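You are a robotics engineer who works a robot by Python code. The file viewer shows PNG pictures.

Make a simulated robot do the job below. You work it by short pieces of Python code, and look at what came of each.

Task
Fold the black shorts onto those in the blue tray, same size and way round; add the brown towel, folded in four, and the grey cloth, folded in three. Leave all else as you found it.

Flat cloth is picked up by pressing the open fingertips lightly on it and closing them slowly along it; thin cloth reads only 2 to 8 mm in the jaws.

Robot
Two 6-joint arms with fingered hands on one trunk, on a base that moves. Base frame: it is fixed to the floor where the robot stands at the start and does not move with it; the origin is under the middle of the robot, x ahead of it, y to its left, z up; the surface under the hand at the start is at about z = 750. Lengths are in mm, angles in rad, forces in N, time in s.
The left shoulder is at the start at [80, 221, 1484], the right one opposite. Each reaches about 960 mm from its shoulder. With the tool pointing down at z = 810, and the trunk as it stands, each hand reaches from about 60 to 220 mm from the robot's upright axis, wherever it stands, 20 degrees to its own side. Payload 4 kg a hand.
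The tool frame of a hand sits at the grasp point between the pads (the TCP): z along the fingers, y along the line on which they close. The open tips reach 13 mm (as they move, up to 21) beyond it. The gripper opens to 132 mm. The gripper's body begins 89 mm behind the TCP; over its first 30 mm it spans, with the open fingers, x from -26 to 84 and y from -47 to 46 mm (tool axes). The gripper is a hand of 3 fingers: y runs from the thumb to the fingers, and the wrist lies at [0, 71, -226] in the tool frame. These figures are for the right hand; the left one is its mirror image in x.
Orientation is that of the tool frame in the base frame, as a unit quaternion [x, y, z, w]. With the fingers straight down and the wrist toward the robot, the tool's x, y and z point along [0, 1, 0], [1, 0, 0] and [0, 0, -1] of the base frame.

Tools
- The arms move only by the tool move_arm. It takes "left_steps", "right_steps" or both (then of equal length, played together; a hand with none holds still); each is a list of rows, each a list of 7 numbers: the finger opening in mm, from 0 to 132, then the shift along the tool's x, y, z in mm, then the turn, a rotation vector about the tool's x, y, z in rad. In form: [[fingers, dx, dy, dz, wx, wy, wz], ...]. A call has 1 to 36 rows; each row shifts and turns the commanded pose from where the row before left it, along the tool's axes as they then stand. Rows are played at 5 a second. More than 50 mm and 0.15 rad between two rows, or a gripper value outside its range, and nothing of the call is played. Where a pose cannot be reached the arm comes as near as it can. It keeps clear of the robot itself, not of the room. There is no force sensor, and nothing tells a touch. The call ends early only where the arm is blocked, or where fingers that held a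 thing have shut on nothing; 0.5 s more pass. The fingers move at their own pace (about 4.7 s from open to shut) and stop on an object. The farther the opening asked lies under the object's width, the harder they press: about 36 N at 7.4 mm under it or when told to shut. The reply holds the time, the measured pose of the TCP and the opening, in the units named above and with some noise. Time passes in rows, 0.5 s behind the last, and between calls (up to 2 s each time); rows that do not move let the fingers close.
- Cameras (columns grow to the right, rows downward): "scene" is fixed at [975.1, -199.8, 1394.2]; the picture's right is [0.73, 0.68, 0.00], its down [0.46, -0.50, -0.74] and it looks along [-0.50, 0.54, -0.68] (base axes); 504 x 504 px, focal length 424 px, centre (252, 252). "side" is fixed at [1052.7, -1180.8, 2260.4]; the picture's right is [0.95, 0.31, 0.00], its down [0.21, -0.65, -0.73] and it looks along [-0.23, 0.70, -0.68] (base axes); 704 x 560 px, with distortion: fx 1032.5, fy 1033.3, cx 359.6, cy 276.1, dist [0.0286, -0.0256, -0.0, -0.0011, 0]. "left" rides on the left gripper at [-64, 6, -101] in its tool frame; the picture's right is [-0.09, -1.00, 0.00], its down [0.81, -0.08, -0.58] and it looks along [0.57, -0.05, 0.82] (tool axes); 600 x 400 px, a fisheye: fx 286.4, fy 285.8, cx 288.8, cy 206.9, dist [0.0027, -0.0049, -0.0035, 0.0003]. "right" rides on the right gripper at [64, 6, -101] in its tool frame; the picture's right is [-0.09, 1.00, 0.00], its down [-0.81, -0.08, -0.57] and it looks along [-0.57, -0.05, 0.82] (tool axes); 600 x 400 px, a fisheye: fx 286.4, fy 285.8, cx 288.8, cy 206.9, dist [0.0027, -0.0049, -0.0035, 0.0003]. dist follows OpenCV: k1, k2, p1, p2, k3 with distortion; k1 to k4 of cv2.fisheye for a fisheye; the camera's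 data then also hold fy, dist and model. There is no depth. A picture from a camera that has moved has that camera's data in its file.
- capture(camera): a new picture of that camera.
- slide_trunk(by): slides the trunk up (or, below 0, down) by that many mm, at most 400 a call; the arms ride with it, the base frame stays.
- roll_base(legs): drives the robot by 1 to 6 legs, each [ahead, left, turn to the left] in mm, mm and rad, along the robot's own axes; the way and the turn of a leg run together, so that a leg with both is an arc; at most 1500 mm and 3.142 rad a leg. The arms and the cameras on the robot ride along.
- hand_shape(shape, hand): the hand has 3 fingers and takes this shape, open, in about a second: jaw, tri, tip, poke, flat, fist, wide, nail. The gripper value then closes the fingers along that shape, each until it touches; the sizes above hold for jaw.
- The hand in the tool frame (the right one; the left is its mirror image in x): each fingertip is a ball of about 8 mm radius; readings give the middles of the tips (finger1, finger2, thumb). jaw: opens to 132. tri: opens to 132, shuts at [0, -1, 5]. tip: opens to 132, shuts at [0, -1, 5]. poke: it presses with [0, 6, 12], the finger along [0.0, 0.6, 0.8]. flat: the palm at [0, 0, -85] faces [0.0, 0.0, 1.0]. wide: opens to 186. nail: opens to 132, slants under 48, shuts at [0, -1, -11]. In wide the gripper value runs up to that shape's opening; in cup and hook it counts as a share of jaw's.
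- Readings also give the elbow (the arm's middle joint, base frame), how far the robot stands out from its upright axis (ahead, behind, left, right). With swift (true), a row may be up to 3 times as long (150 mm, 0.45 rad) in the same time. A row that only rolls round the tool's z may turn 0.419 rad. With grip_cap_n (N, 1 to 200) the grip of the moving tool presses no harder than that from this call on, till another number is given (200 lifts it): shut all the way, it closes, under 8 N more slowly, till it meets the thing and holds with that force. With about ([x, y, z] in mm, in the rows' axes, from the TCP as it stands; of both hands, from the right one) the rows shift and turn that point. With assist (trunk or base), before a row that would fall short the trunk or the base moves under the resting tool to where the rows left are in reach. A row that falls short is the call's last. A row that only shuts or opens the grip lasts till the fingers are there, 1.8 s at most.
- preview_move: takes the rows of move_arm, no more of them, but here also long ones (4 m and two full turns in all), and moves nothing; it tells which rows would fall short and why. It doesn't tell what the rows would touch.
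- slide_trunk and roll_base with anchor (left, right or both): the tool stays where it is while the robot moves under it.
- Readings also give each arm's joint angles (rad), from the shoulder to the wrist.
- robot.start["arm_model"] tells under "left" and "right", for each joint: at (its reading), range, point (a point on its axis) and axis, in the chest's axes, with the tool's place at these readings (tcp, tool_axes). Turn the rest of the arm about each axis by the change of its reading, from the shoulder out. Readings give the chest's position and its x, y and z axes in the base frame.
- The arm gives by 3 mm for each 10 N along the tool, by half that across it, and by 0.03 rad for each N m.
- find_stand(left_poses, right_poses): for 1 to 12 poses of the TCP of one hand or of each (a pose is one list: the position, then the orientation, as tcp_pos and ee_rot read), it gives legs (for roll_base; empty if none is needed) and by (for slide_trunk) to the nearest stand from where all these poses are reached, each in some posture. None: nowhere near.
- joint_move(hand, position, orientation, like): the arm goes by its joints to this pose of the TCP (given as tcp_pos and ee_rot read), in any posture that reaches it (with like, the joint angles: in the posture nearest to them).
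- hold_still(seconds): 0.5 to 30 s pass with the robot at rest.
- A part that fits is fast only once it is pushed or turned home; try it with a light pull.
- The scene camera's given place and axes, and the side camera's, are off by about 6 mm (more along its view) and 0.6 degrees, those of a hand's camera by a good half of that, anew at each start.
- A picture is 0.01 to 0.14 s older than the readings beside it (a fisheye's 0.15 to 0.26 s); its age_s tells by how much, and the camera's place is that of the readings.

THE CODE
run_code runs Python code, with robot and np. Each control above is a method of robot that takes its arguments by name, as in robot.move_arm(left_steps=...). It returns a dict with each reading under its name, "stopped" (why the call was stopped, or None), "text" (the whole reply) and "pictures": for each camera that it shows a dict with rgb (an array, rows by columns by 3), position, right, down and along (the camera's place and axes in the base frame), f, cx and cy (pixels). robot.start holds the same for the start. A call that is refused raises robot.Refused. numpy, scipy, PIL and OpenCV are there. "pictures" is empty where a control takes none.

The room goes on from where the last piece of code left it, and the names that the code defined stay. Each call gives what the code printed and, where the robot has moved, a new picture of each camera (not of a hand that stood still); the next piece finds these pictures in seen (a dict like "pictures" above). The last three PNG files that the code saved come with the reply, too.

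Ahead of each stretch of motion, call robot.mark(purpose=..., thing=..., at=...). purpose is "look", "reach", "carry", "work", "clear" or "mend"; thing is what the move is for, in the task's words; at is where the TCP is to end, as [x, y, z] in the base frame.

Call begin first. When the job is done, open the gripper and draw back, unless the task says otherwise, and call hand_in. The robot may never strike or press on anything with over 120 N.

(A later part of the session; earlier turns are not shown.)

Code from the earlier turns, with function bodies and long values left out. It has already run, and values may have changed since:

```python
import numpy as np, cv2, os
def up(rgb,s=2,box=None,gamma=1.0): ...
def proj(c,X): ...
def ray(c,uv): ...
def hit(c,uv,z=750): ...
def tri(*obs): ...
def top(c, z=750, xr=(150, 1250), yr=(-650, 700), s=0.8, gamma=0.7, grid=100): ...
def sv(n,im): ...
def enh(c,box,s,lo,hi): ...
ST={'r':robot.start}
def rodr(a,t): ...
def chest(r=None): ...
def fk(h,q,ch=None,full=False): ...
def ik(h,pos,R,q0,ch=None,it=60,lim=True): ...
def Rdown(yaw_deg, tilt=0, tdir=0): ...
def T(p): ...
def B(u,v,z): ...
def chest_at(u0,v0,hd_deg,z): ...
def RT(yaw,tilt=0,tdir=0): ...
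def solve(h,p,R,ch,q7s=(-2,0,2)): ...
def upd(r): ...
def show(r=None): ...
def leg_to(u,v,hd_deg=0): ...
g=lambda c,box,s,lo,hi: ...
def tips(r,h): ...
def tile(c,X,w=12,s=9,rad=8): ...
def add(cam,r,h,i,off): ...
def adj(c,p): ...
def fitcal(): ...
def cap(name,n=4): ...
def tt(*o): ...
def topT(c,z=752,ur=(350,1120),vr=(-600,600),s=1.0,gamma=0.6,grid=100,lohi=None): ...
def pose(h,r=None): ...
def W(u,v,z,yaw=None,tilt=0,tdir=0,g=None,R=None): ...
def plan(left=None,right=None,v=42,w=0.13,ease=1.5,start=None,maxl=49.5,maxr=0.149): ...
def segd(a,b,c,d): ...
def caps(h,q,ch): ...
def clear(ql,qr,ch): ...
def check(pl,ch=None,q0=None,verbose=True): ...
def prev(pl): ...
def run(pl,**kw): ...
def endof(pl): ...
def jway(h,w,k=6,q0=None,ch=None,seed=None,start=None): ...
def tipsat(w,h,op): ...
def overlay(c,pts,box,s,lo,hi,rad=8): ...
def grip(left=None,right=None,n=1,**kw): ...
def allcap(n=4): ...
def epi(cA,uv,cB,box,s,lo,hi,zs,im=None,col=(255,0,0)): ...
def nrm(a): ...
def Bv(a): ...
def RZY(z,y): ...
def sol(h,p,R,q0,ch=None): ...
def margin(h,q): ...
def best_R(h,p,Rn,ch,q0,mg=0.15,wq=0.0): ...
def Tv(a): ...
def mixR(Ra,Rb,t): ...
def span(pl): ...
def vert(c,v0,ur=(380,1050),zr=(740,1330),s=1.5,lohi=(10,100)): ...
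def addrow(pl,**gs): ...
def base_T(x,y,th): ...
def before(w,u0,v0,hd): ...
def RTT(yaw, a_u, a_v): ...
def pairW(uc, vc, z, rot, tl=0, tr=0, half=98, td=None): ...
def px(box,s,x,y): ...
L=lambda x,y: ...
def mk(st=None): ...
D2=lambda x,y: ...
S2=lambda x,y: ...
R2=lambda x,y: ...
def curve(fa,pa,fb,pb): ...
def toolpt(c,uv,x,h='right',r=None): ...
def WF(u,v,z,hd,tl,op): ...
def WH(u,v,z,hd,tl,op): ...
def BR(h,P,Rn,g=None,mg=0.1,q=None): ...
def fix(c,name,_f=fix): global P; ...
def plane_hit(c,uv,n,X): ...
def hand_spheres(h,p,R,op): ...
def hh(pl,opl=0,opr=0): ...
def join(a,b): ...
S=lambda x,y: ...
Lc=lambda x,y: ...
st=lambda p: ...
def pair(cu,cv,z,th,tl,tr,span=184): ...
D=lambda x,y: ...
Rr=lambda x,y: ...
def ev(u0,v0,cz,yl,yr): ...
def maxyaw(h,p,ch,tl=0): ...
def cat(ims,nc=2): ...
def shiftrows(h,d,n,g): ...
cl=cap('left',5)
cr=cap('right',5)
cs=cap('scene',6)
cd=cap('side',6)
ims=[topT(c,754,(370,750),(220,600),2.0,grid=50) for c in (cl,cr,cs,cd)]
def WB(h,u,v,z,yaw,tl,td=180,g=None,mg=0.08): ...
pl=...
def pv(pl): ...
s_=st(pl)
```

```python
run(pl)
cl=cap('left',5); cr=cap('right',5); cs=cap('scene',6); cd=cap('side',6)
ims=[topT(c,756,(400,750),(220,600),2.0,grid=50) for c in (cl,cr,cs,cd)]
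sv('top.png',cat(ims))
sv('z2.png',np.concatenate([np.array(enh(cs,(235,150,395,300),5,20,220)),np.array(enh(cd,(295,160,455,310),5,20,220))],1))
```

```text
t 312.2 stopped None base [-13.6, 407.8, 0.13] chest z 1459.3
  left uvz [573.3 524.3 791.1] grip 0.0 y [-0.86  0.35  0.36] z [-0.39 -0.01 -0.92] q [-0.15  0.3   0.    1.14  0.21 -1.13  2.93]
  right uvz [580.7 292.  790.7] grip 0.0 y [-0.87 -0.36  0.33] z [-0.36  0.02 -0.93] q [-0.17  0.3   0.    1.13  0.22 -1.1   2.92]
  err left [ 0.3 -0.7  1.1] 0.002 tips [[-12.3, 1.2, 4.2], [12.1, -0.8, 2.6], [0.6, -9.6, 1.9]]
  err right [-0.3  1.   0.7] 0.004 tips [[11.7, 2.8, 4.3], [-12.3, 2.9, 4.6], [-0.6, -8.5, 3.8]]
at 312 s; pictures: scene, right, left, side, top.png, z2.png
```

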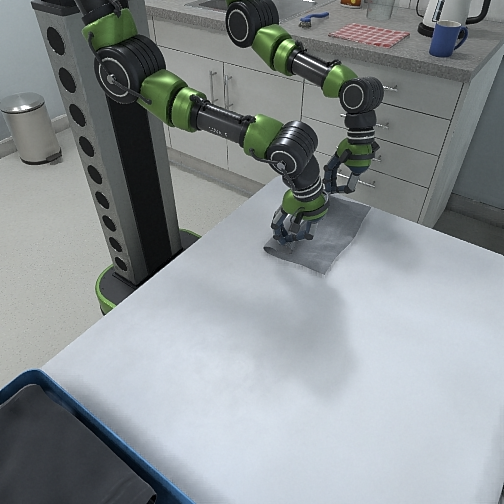

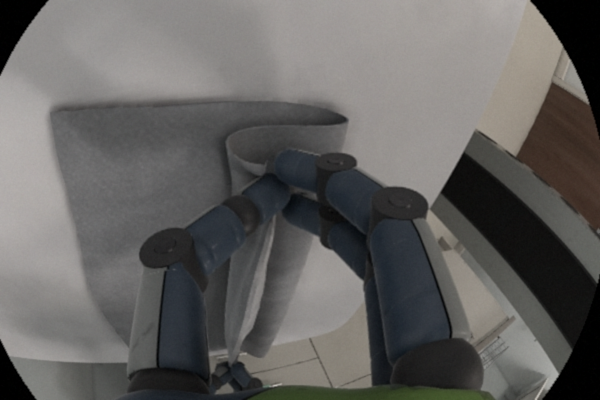

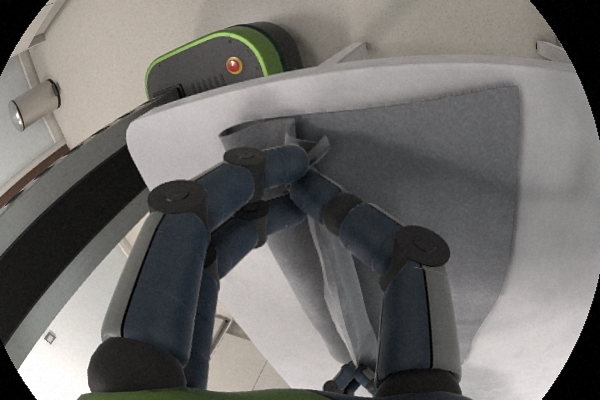

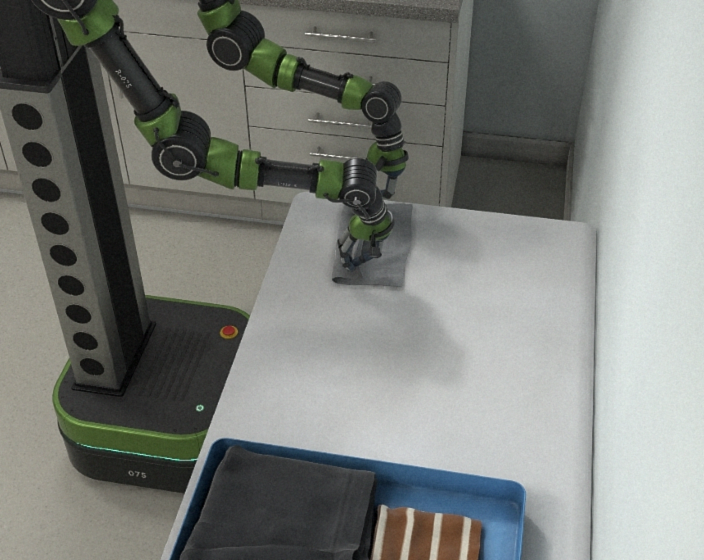

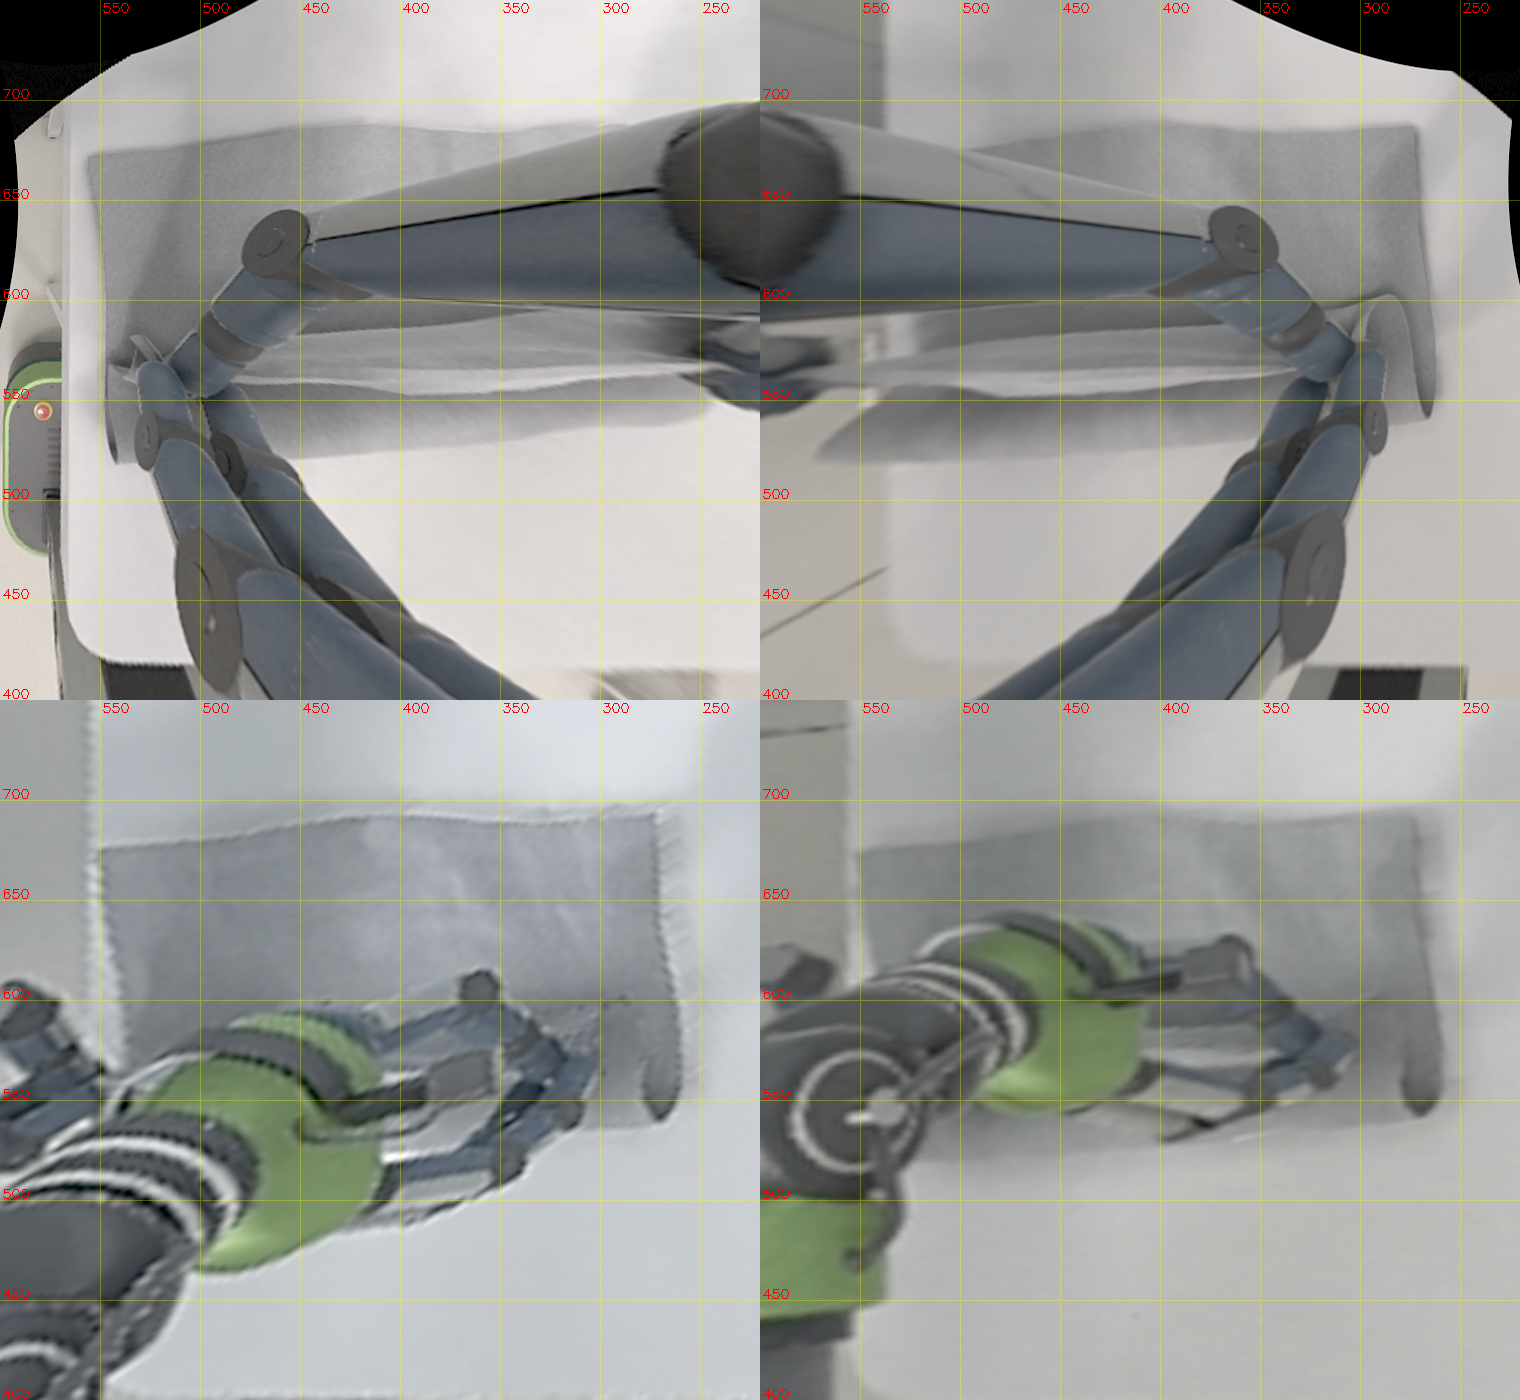

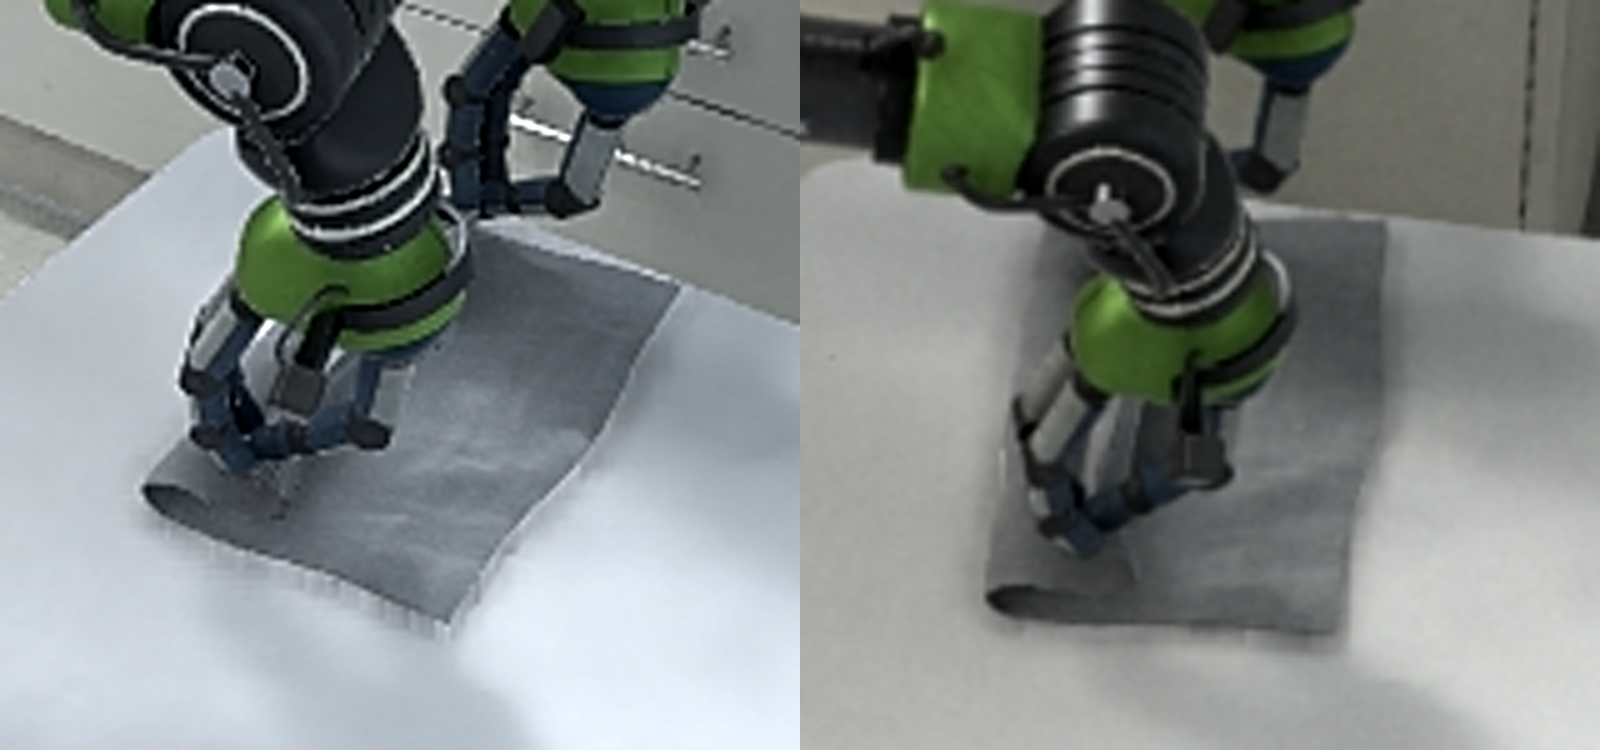

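```python
sv('z.png',np.concatenate([np.array(enh(cl,(200,90,420,400),3.4,10,190)),np.array(enh(cr,(160,80,380,390),3.4,10,170))],1))
for c in (cl,cr): print(T(np.array(c['position'])))
```

```text
[628.1 588.2 877. ]
[633.  227.9 877.4]
at 312 s; pictures: z.png
```

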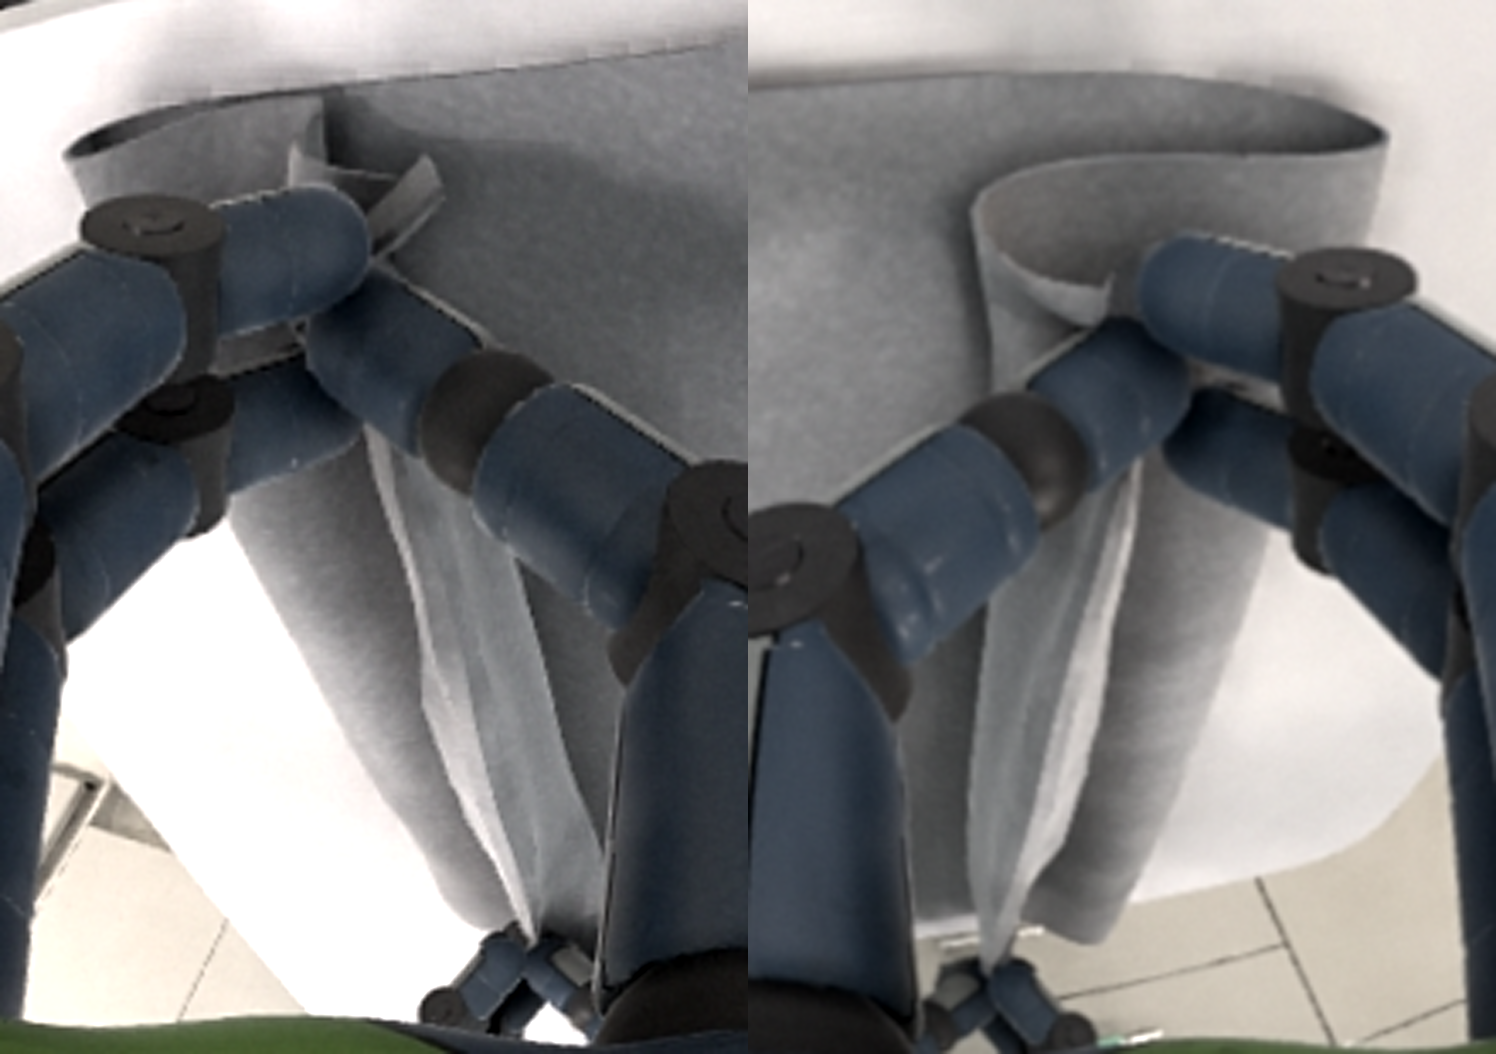

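```python
def LR(u,z,yaw,tl,du=14,vl=524,vr=291,td=180,g=None):
    return WB('left',u,vl,z,yaw,tl,td,g=g),WB('right',u+du,vr,z,yaw,tl,td,g=g)
wps=[LR(555,823,158,30,du=10),LR(520,835,157,38,du=12),LR(484,820,156,46,vl=523,vr=290),LR(457,797,156,52,vl=522,vr=289)]
pA=plan(left=[a for a,b in wps],right=[b for a,b in wps],v=24,w=0.1,ease=1.5)
wps=[LR(490,797,157,54,vl=523,vr=290),LR(518,796,158,55)]
pB=plan(left=[a for a,b in wps],right=[b for a,b in wps],v=18,w=0.1,ease=1.5,start=st(pA))
pl=join(pA,pB)
check(pl); pv(pl); print(hh(pl))
for h in ('left','right'):
    for k in (len(pA[h]['P'])-1,-1):
        Rm=pl[h]['R'][k]; print(h,T(pl[h]['P'][k]),np.round(T(Rm[:,1]),2),np.round(T(Rm[:,2]),2))
```

```text
left rows 13 bad [] 
   qmin [-0.15  0.29  0.69  0.21 -1.52  2.92] qmax [-0.13  0.52  1.23  0.32 -1.13  2.92] maxstep 0.12 elbow z 1111
right rows 13 bad [] 
   qmin [-0.17  0.31  0.57  0.22 -1.49  2.92] qmax [-0.15  0.59  1.21  0.31 -1.09  2.93] maxstep 0.13 elbow z 1114
arm-arm clearance 143 at 8
every row is in reach
left fingertips at the last pose, as now bent (base frame): [[441.0, 601.0, 790.0], [440.0, 578.0, 796.0], [448.0, 587.0, 787.0]]
right fingertips at the last pose, as now bent (base frame): [[489.0, 345.0, 790.0], [480.0, 365.0, 797.0], [492.0, 360.0, 786.0]]
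[159, 159, 157, 156, 155, 155, 154, 154, 154, 155, 156, 158, 159, 160]
left [457. 522. 797.] [-0.6  0.4  0.7] [-0.8  0.  -0.6]
left [518. 524. 796.] [-0.6  0.4  0.7] [-0.7 -0.  -0.7]
right [471. 289. 797.] [-0.6 -0.4  0.7] [-0.8 -0.  -0.6]
right [532. 291. 796.] [-0.6 -0.4  0.7] [-0.7  0.  -0.7]
at 312 s; pictures: scene, side
```

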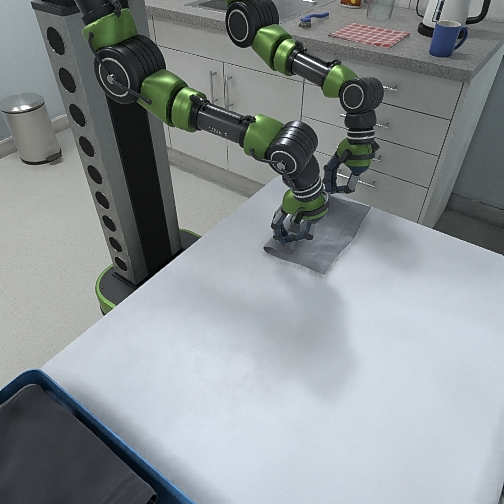

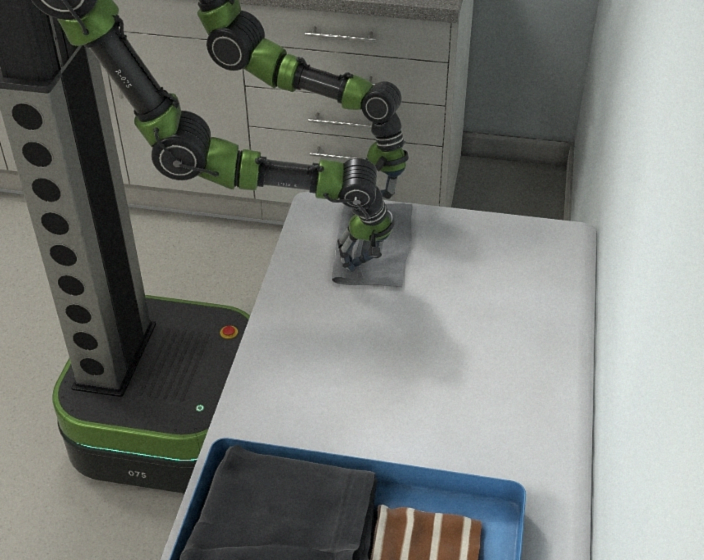

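```python
np.set_printoptions(precision=2,suppress=True)
ch=chest()
for h,u,v in (('left',518,524),('right',532,291)):
    for yaw in (140,146,150,154,158):
        for tl in (50,55,60):
            Rn=RT(yaw if h=='left' else -yaw,tl,180)
            q=sol(h,B(u,v,797),Rn,np.array(ST['r'][h+'_joint angles']),ch)
            print(h,yaw,tl,None if q is None else q)
```

```text
left 140 50 [-0.1   0.64  0.    0.43  0.47 -1.35  2.57]
left 140 55 None
left 140 60 None
left 146 50 [-0.11  0.6   0.    0.51  0.41 -1.35  2.69]
left 146 55 None
left 146 60 None
left 150 50 [-0.12  0.58  0.    0.55  0.37 -1.35  2.77]
left 150 55 None
left 150 60 None
left 154 50 [-0.13  0.57  0.    0.58  0.32 -1.35  2.84]
left 154 55 None
left 154 60 None
left 158 50 [-0.14  0.56  0.    0.6   0.28 -1.35  2.92]
left 158 55 None
left 158 60 None
right 140 50 None
right 140 55 None
right 140 60 None
right 146 50 None
right 146 55 None
right 146 60 None
right 150 50 [-0.14  0.76  0.    0.21  0.38 -1.19  2.72]
right 150 55 None
right 150 60 None
right 154 50 [-0.14  0.73  0.    0.27  0.34 -1.21  2.81]
right 154 55 None
right 154 60 None
right 158 50 [-0.15  0.7   0.    0.35  0.29 -1.23  2.9 ]
right 158 55 None
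right 158 60 None
at 312 s; pictures: none, as the robot has not moved
```

```python
for (u0,v0) in ((285,-310),(240,-310),(200,-310)):
  for chz in (1459,):
    ch=chest_at(u0,v0,0,chz)
    print(u0,v0,chz)
    for (u,z) in ((850,1090),(850,1020),(750,915),(850,825),(805,790)):
        print('   ',u,z,maxyaw('left',B(u,-284,z),ch),maxyaw('right',B(u,-516,z),ch))
```

```text
285 -310 1459
    850 1090 (142, [-0.34, 0.36, 1.92, 0.21, -1.6, 2.9]) (162, [0.01, 0.28, 2.04, 0.21, -1.65, 2.9])
    850 1020 (144, [-0.34, 0.27, 1.82, 0.19, -1.42, 2.89]) (164, [0.01, 0.18, 1.95, 0.18, -1.45, 2.9])
    750 915 (142, [-0.43, -0.05, 1.89, 0.17, -1.17, 2.9]) (166, [0.0, -0.17, 2.02, 0.17, -1.17, 2.88])
    850 825 (148, [-0.35, 0.19, 1.34, 0.18, -0.86, 2.87]) (168, [-0.0, 0.09, 1.48, 0.17, -0.89, 2.88])
    805 790 (148, [-0.39, 0.09, 1.37, 0.16, -0.78, 2.9]) (170, [-0.01, -0.02, 1.5, 0.14, -0.8, 2.91])
240 -310 1459
    850 1090 (144, [-0.31, 0.45, 1.76, 0.2, -1.54, 2.89]) (162, [0.01, 0.38, 1.89, 0.21, -1.6, 2.89])
    850 1020 (146, [-0.32, 0.37, 1.67, 0.18, -1.37, 2.89]) (164, [0.01, 0.29, 1.79, 0.18, -1.41, 2.89])
    750 915 (144, [-0.39, 0.06, 1.77, 0.17, -1.16, 2.89]) (166, [0.0, -0.05, 1.9, 0.17, -1.17, 2.88])
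    850 825 (150, [-0.33, 0.32, 1.17, 0.18, -0.81, 2.87]) (168, [-0.0, 0.22, 1.31, 0.17, -0.85, 2.87])
    805 790 (150, [-0.36, 0.21, 1.21, 0.16, -0.74, 2.9]) (170, [-0.01, 0.1, 1.36, 0.15, -0.78, 2.91])
200 -310 1459
    850 1090 (146, [-0.29, 0.54, 1.61, 0.19, -1.48, 2.89]) (164, [0.01, 0.47, 1.74, 0.18, -1.53, 2.91])
    850 1020 (148, [-0.3, 0.47, 1.52, 0.18, -1.31, 2.89]) (166, [0.0, 0.39, 1.65, 0.16, -1.36, 2.92])
    750 915 (146, [-0.36, 0.16, 1.66, 0.17, -1.13, 2.89]) (166, [0.0, 0.06, 1.78, 0.17, -1.16, 2.88])
    850 825 (152, [-0.31, 0.45, 0.97, 0.18, -0.74, 2.87]) (170, [-0.01, 0.34, 1.14, 0.15, -0.8, 2.91])
    805 790 (152, [-0.33, 0.33, 1.04, 0.16, -0.69, 2.9]) (170, [-0.01, 0.22, 1.2, 0.15, -0.74, 2.9])
at 312 s; pictures: none, as the robot has not moved
```

```python
U0,V0=220,-315
hl=before(W(845,-284,1092,144),U0,V0,0); hr=before(W(845,-516,1092,-157),U0,V0,0)
print(hl,hr)
def gp(w):
    return w
a1,b1=LR(585,840,158,18,du=8)
a2,b2=LR(612,925,156,10,du=8,vl=521,vr=289)
a3,b3=LR(645,1015,152,4,du=4,vl=500,vr=268)
pl=plan(left=[a1,a2,a3,hl],right=[b1,b2,b3,hr],v=32,w=0.1,ease=2)
check(pl); pv(pl); print(span(pl))
```

```text
(array([ 602.11,  519.56, 1092.  ]), array([[-0.48, -0.88,  0.  ],
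       [-0.88,  0.48,  0.  ],
       [ 0.  ,  0.  , -1.  ]]), None) (array([ 632.18,  289.52, 1092.  ]), array([[ 0.51, -0.86,  0.  ],
       [-0.86, -0.51,  0.  ],
       [ 0.  ,  0.  , -1.  ]]), None)
left rows 13 bad [] 
   qmin [-0.29  0.25  1.11  0.2  -1.53  2.87] qmax [-0.15  0.49  1.72  0.22 -1.13  2.92] maxstep 0.12 elbow z 1105
right rows 13 bad [] 
   qmin [-0.17  0.28  1.1   0.19 -1.59  2.82] qmax [ 0.01  0.42  1.83  0.26 -1.09  2.93] maxstep 0.1 elbow z 1109
arm-arm clearance 142 at 7
every row is in reach
left fingertips at the last pose, as now bent (base frame): [[607.0, 530.0, 1087.0], [597.0, 508.0, 1088.0], [610.0, 515.0, 1089.0]]
right fingertips at the last pose, as now bent (base frame): [[635.0, 276.0, 1087.0], [623.0, 297.0, 1087.0], [639.0, 292.0, 1088.0]]
span [232, 233, 233, 233, 233, 232, 232, 232, 232, 232, 232, 232, 232, 232]
None
at 312 s; pictures: scene, side
```

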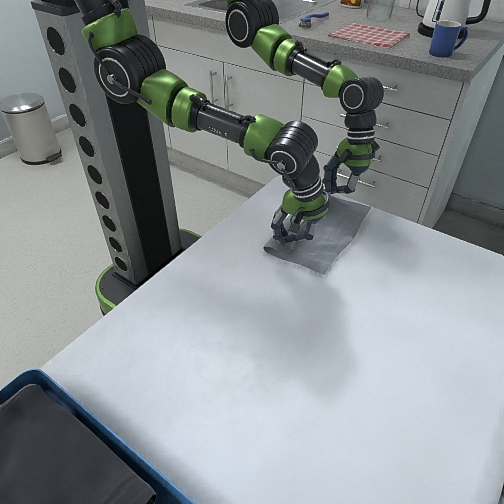

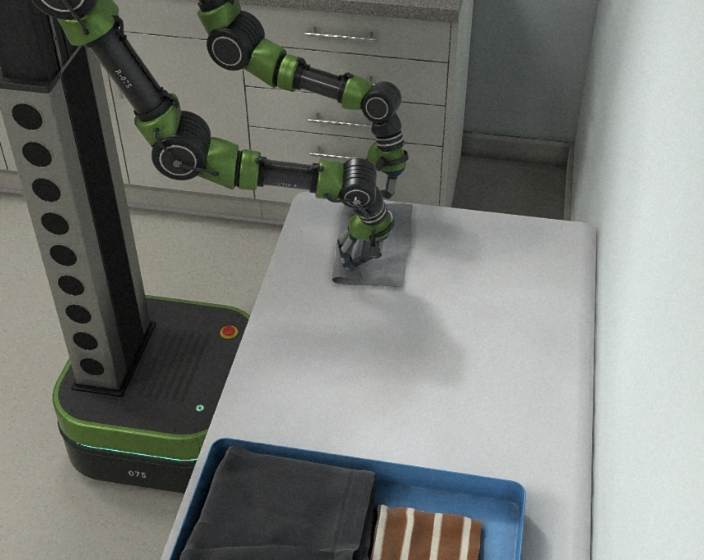

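```python
robot.mark(purpose='carry',thing='grey cloth',at=[float(x) for x in B(805,-284,790)])
run(pl)
cl=cap('left',5); cr=cap('right',5); cs=cap('scene',6); cd=cap('side',6)
sv('z2.png',np.concatenate([np.array(enh(cs,(230,0,480,280),3,20,220)),np.array(enh(cd,(290,30,540,310),3,20,220))],1))
```

```text
t 315.3 stopped None base [-13.6, 407.8, 0.13] chest z 1459.3
  left uvz [ 665.7  433.2 1091.1] grip 0.0 y [-0.81  0.59  0.  ] z [-0.  0. -1.] q [-0.3   0.48  0.    1.73  0.2  -1.54  2.88]
  right uvz [ 664.2  202.7 1092.4] grip 0.0 y [-0.92 -0.39  0.  ] z [ 0.   -0.01 -1.  ] q [ 0.01  0.41  0.    1.85  0.26 -1.6   2.82]
  err left [-0.5 -1.  -0.9] 0.005 tips [[-12.3, 1.2, 4.2], [12.1, -0.8, 2.6], [-0.1, -7.9, 2.3]]
  err right [-1.1  0.5  0.4] 0.007 tips [[11.7, 2.8, 4.3], [-12.1, 1.8, 5.4], [0.9, -7.9, 5.0]]
at 317 s; pictures: scene, right, left, side, z2.png
```

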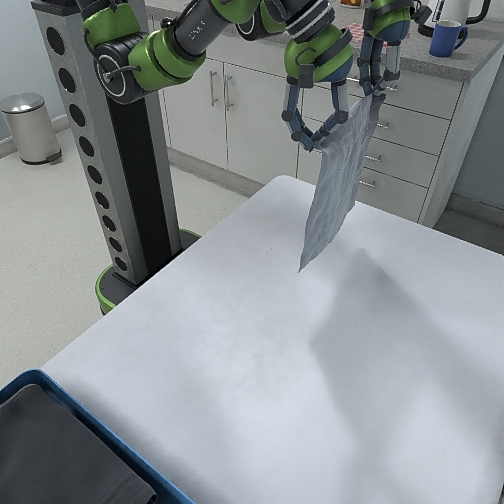

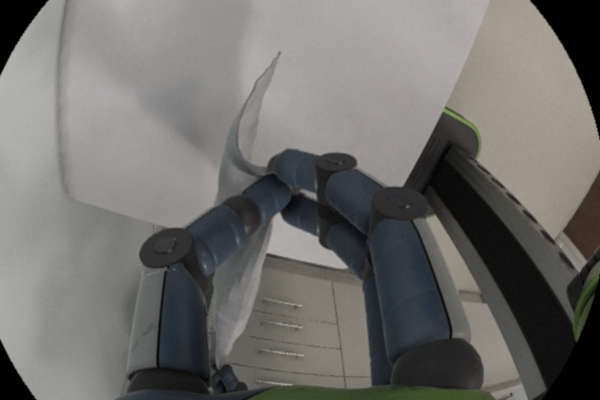

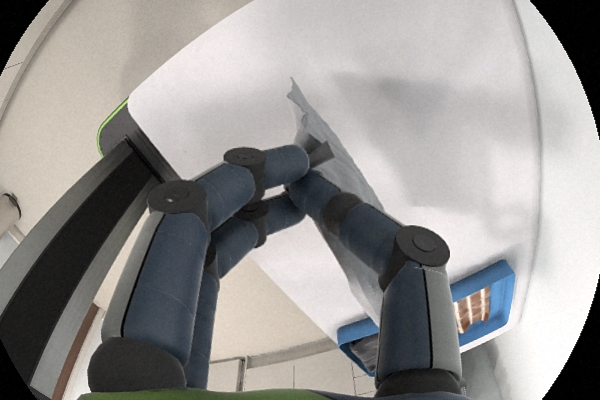

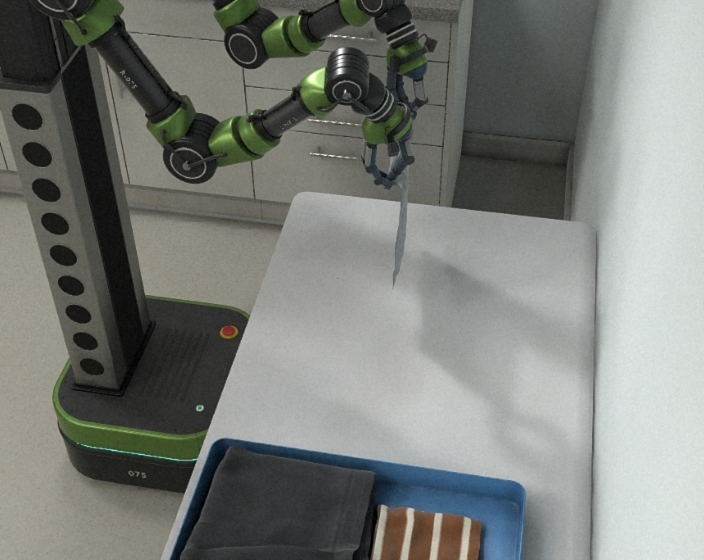

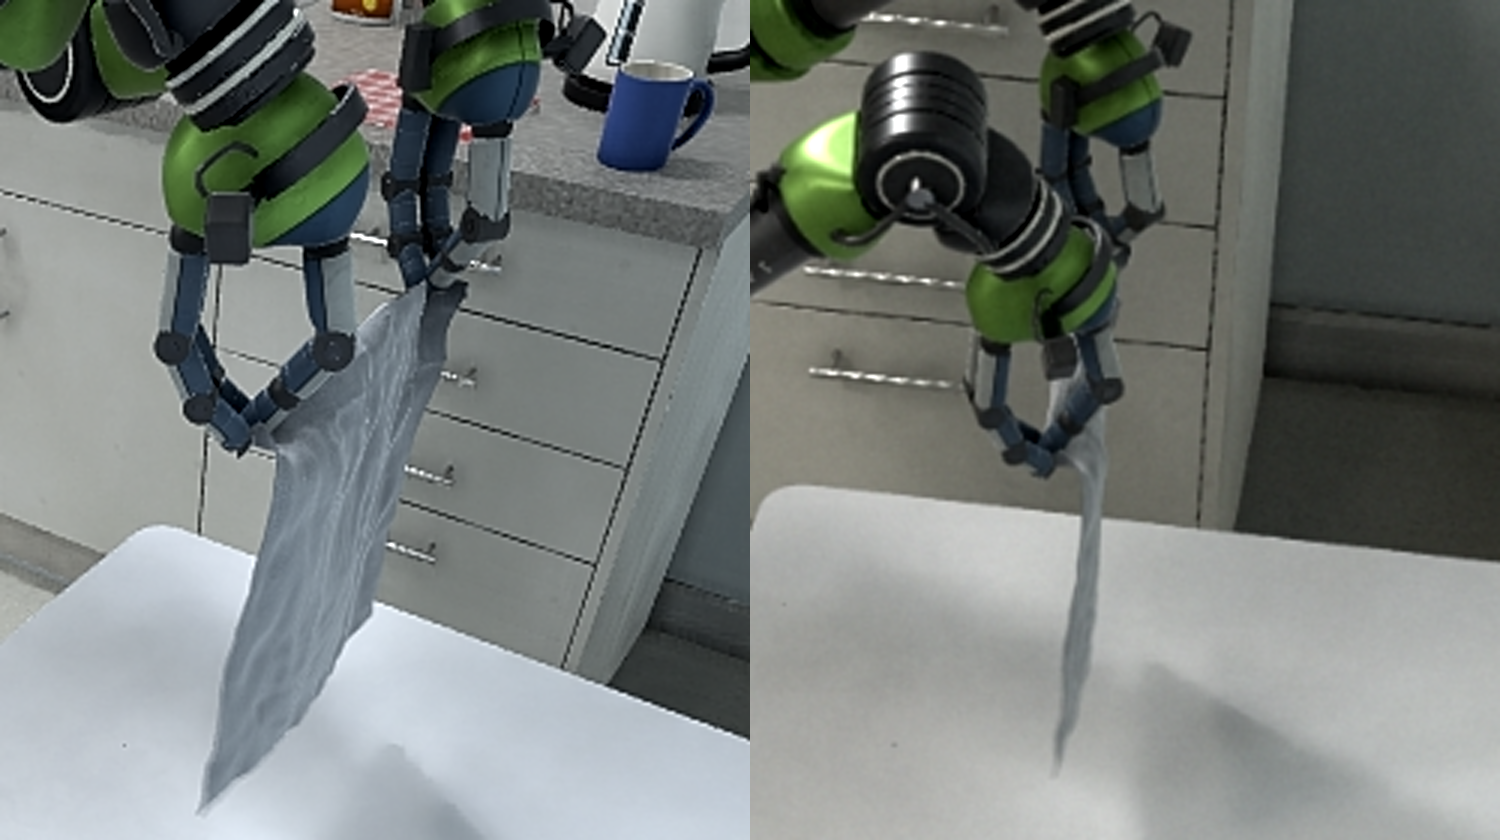

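```python
print(tt((cs,(230+200/3,0+812/3)),(cd,(290+(1056-750)/3,30+778/3)),(cr,(280,52))))
print(tt((cs,(230+371/3,0+622/3)),(cl,(291,77))))
sv('z.png',np.concatenate([np.array(enh(cl,(250,50,370,200),6,40,220)),np.array(enh(cr,(200,30,320,180),6,30,190))],1))
```

```text
(array([685.7, 164.6, 849.4]), array([1.8, 1.4, 0.9]))
(array([671.2, 437.9, 821.7]), array([0.3, 0.3]))
at 317 s; pictures: z.png
```

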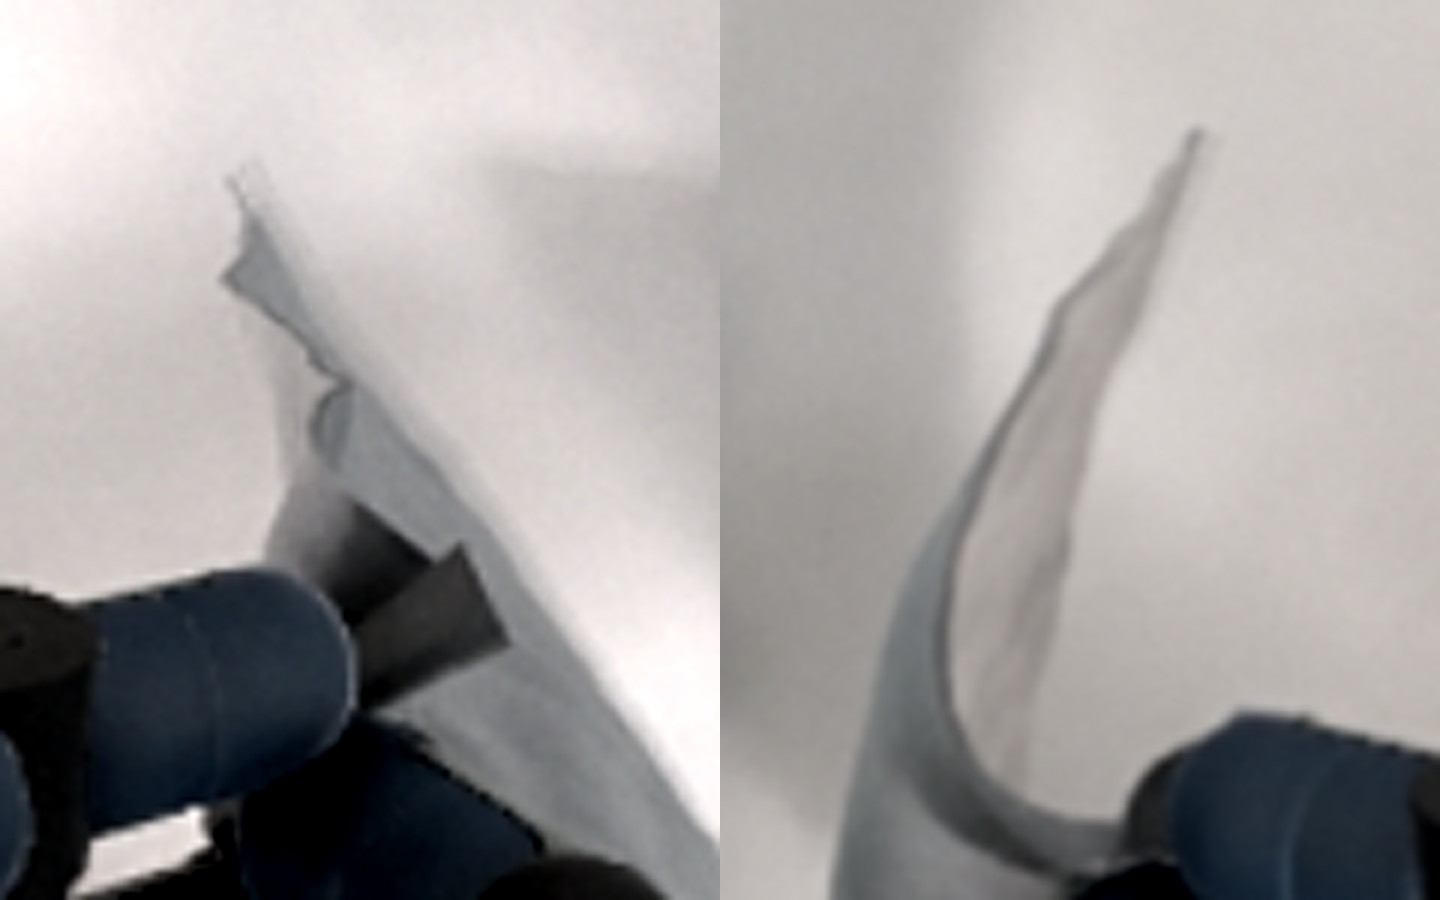

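```python
cl=cap('left',5); cr=cap('right',5); cs=cap('scene',8); cd=cap('side',8)
sv('z2.png',np.concatenate([np.array(enh(cs,(285,80,405,280),6,50,230)),np.array(enh(cd,(345,100,465,300),6,50,230))],1))
sv('z.png',np.concatenate([np.array(enh(cl,(250,50,370,200),6,40,220)),np.array(enh(cr,(200,30,320,180),6,30,190))],1))
```

```text
at 317 s; pictures: z2.png, z.png
```

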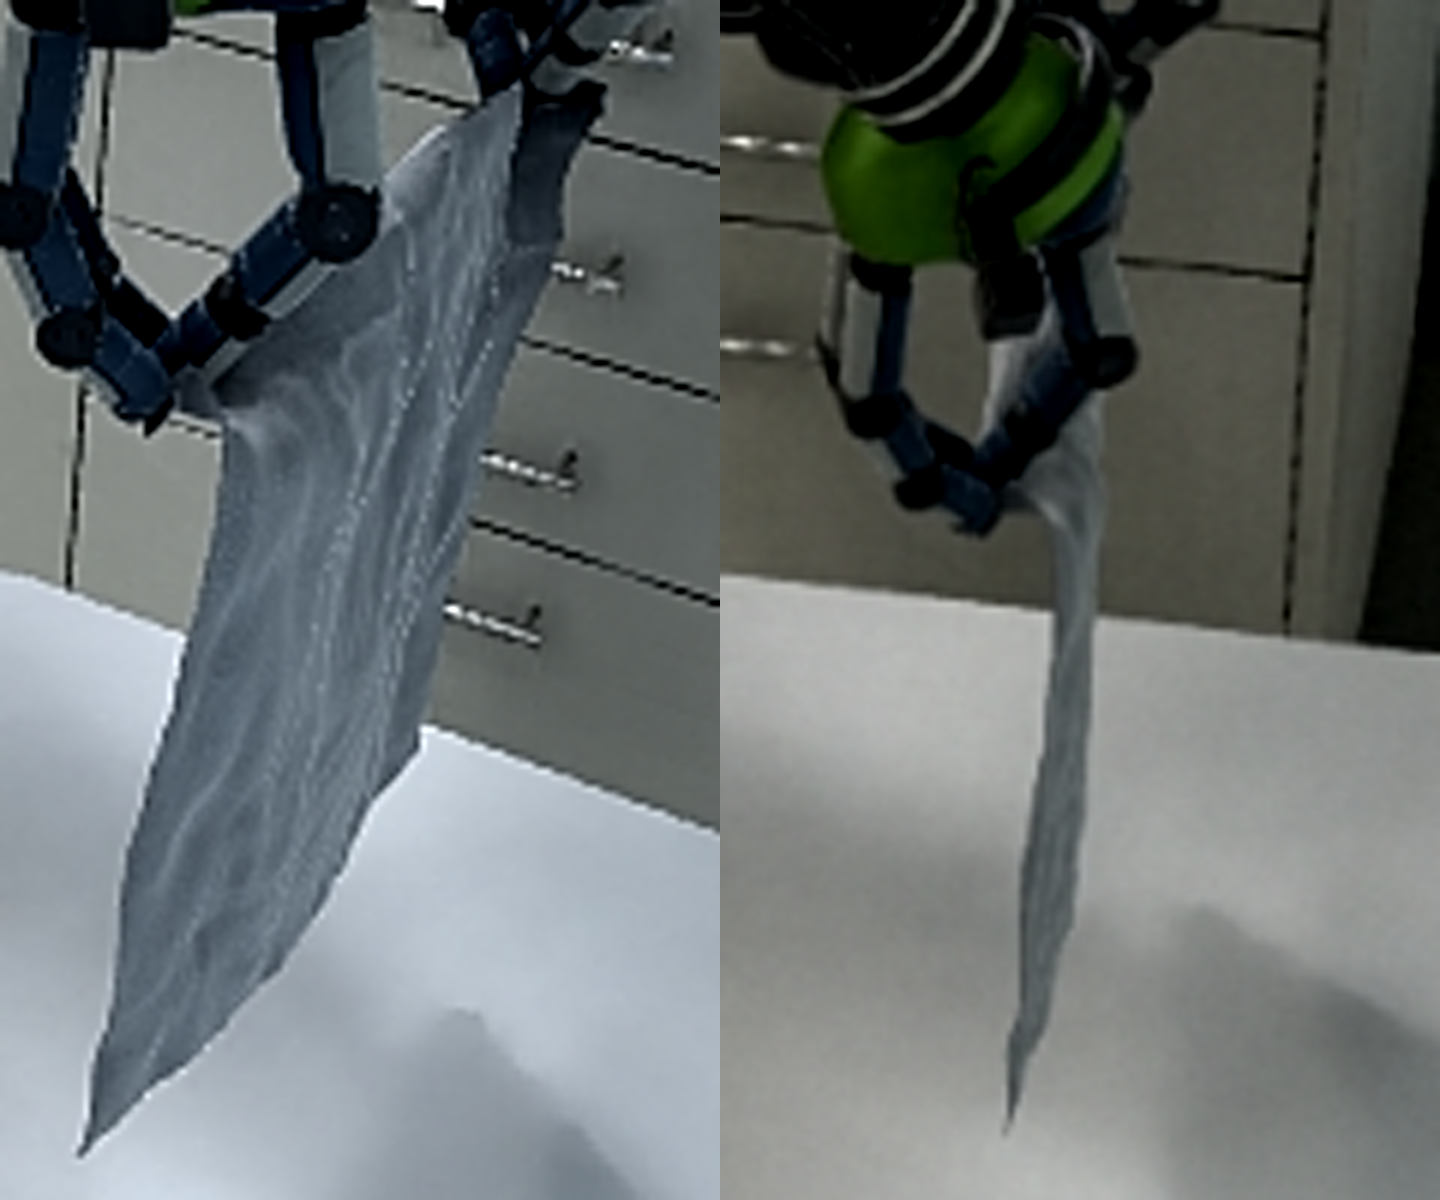

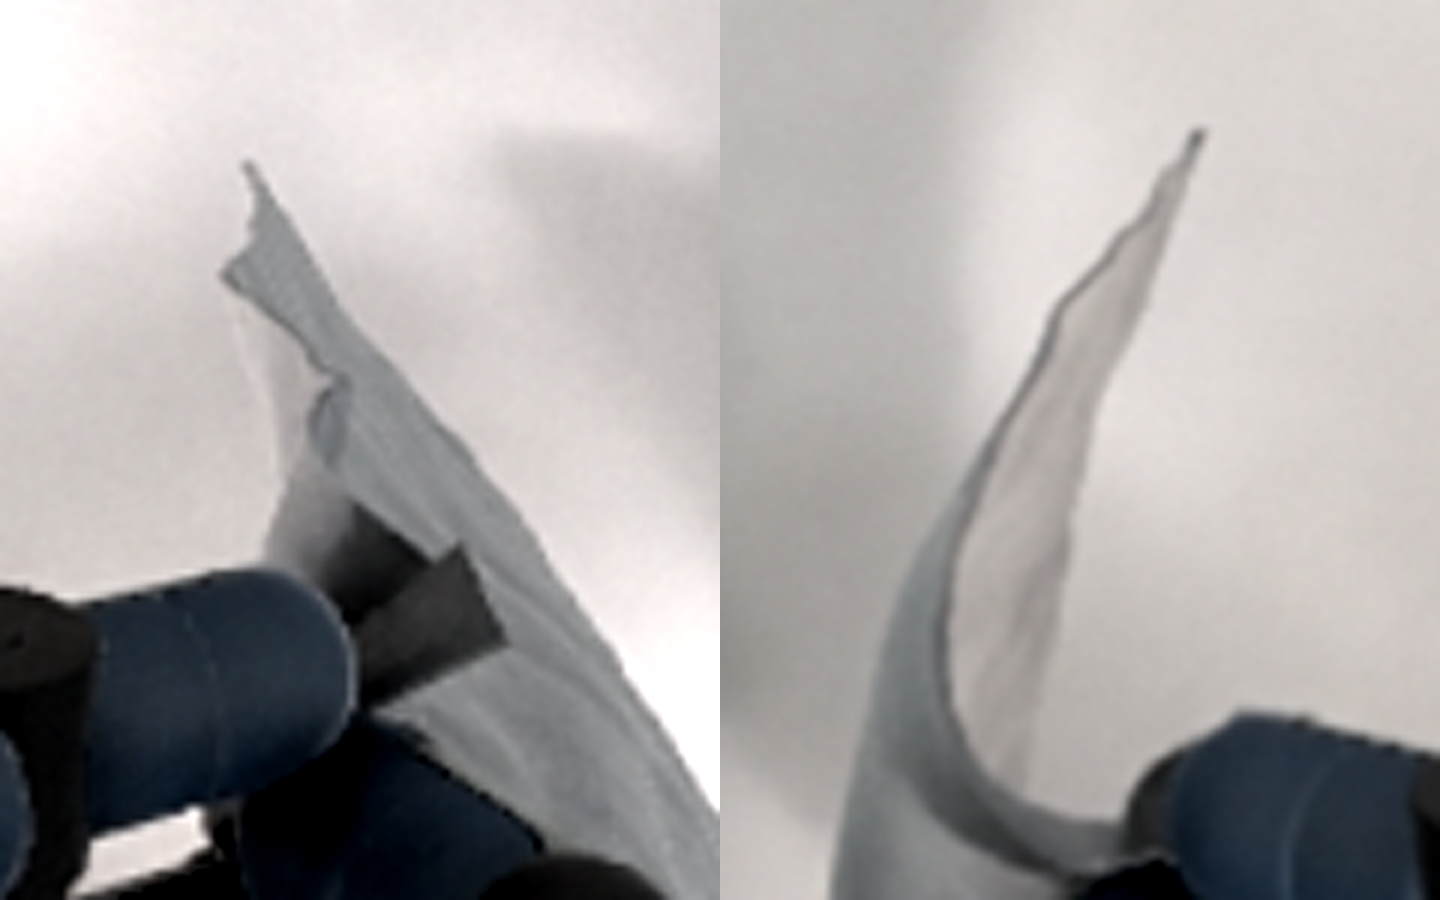

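```python
bs=(285,80,405,280); bd=(345,100,465,300); bl=(250,50,370,200); br=(200,30,320,180)
print('R',tt((cs,px(bs,6,80,1156)),(cd,px(bd,6,1006-720,1134)),(cr,px(br,6,1202-720,129))))
print('L',tt((cs,px(bs,6,419,748)),(cl,px(bl,6,247,160))))
for c in (cl,cr): print(T(np.array(c['position'])))
```

```text
R (array([687.1, 164.3, 849.2]), array([0.8, 0.8, 0.3]))
L (array([671.5, 439.8, 829.1]), array([0.2, 0.2]))
[ 699.4  489.1 1192. ]
[ 683.3  141.2 1193.1]
at 317 s; pictures: none, as the robot has not moved
```

```python
l1=leg_to(U0,V0,0); print(l1)
r=robot.roll_base(legs=[[float(x) for x in l1]]); upd(r); show()
print(T(np.array(r['robot x, y, heading'][:2]+[0])), np.degrees(r['robot x, y, heading'][2])-7.7)
```

```text
[180.42011950147187, -720.5514224414533, 0.004390352403563363]
t 321.5 stopped None base [267.3, -290.3, 0.129] chest z 1459.3
  left uvz [ 846.6 -289.8 1091.2] grip 0.0 y [-0.81  0.59  0.  ] z [-0.  0. -1.] q [-0.3   0.48  0.    1.73  0.21 -1.54  2.88]
  right uvz [ 844.3 -520.7 1092.6] grip 0.0 y [-0.92 -0.39 -0.  ] z [ 0.   -0.01 -1.  ] q [ 0.01  0.41  0.    1.86  0.26 -1.6   2.82]
[ 226.  -323.5    0. ] -0.3088444428123802
at 322 s; pictures: scene, right, left, side
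```

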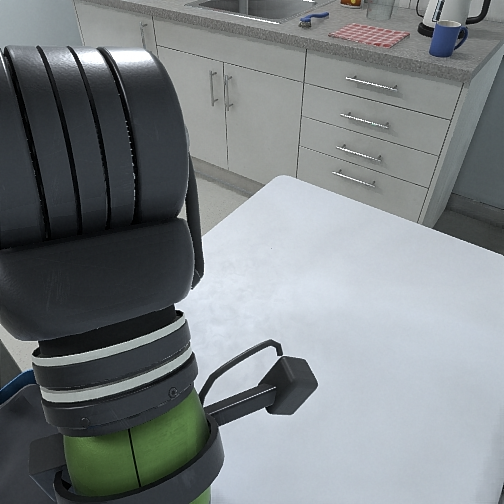

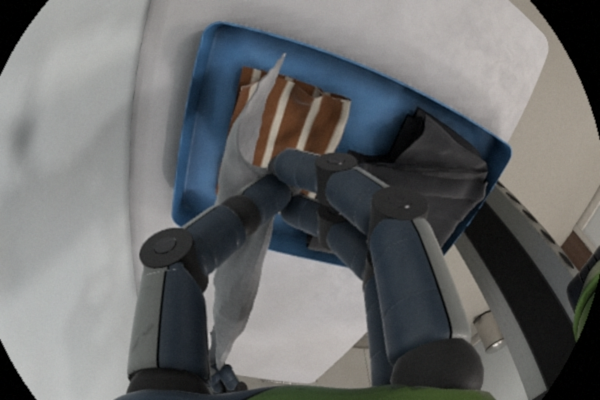

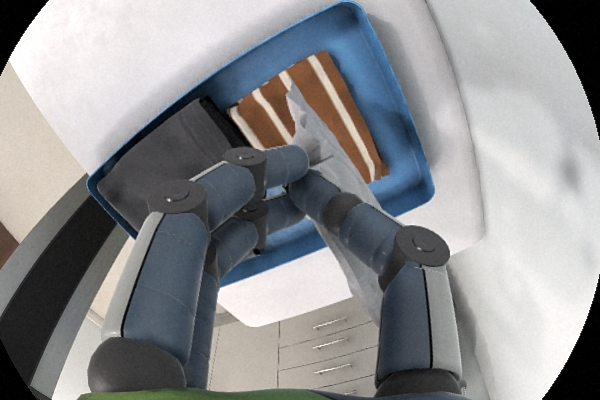

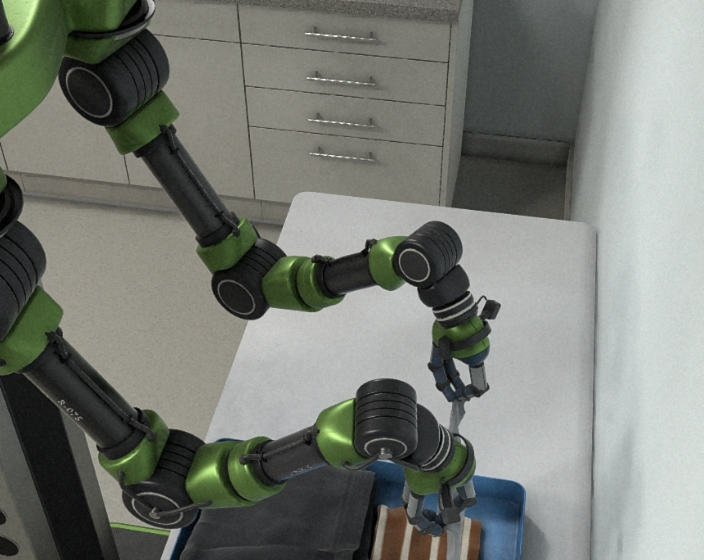

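```python
cl=cap('left',6); cr=cap('right',6); cd=cap('side',6)
ims=[topT(c,769,(420,1000),(-620,-190),1.7,grid=50) for c in (cl,cr)]
sv('top.png',cat(ims))
sv('z.png',np.concatenate([np.array(enh(cl,(210,30,400,220),4,20,220)),np.array(enh(cr,(190,20,380,210),4,20,190))],1))
for c in (cl,cr): print(T(np.array(c['position'])))
```

```text
[ 880.5 -236.3 1192.6]
[ 864.2 -582.5 1193.8]
at 322 s; pictures: top.png, z.png
```

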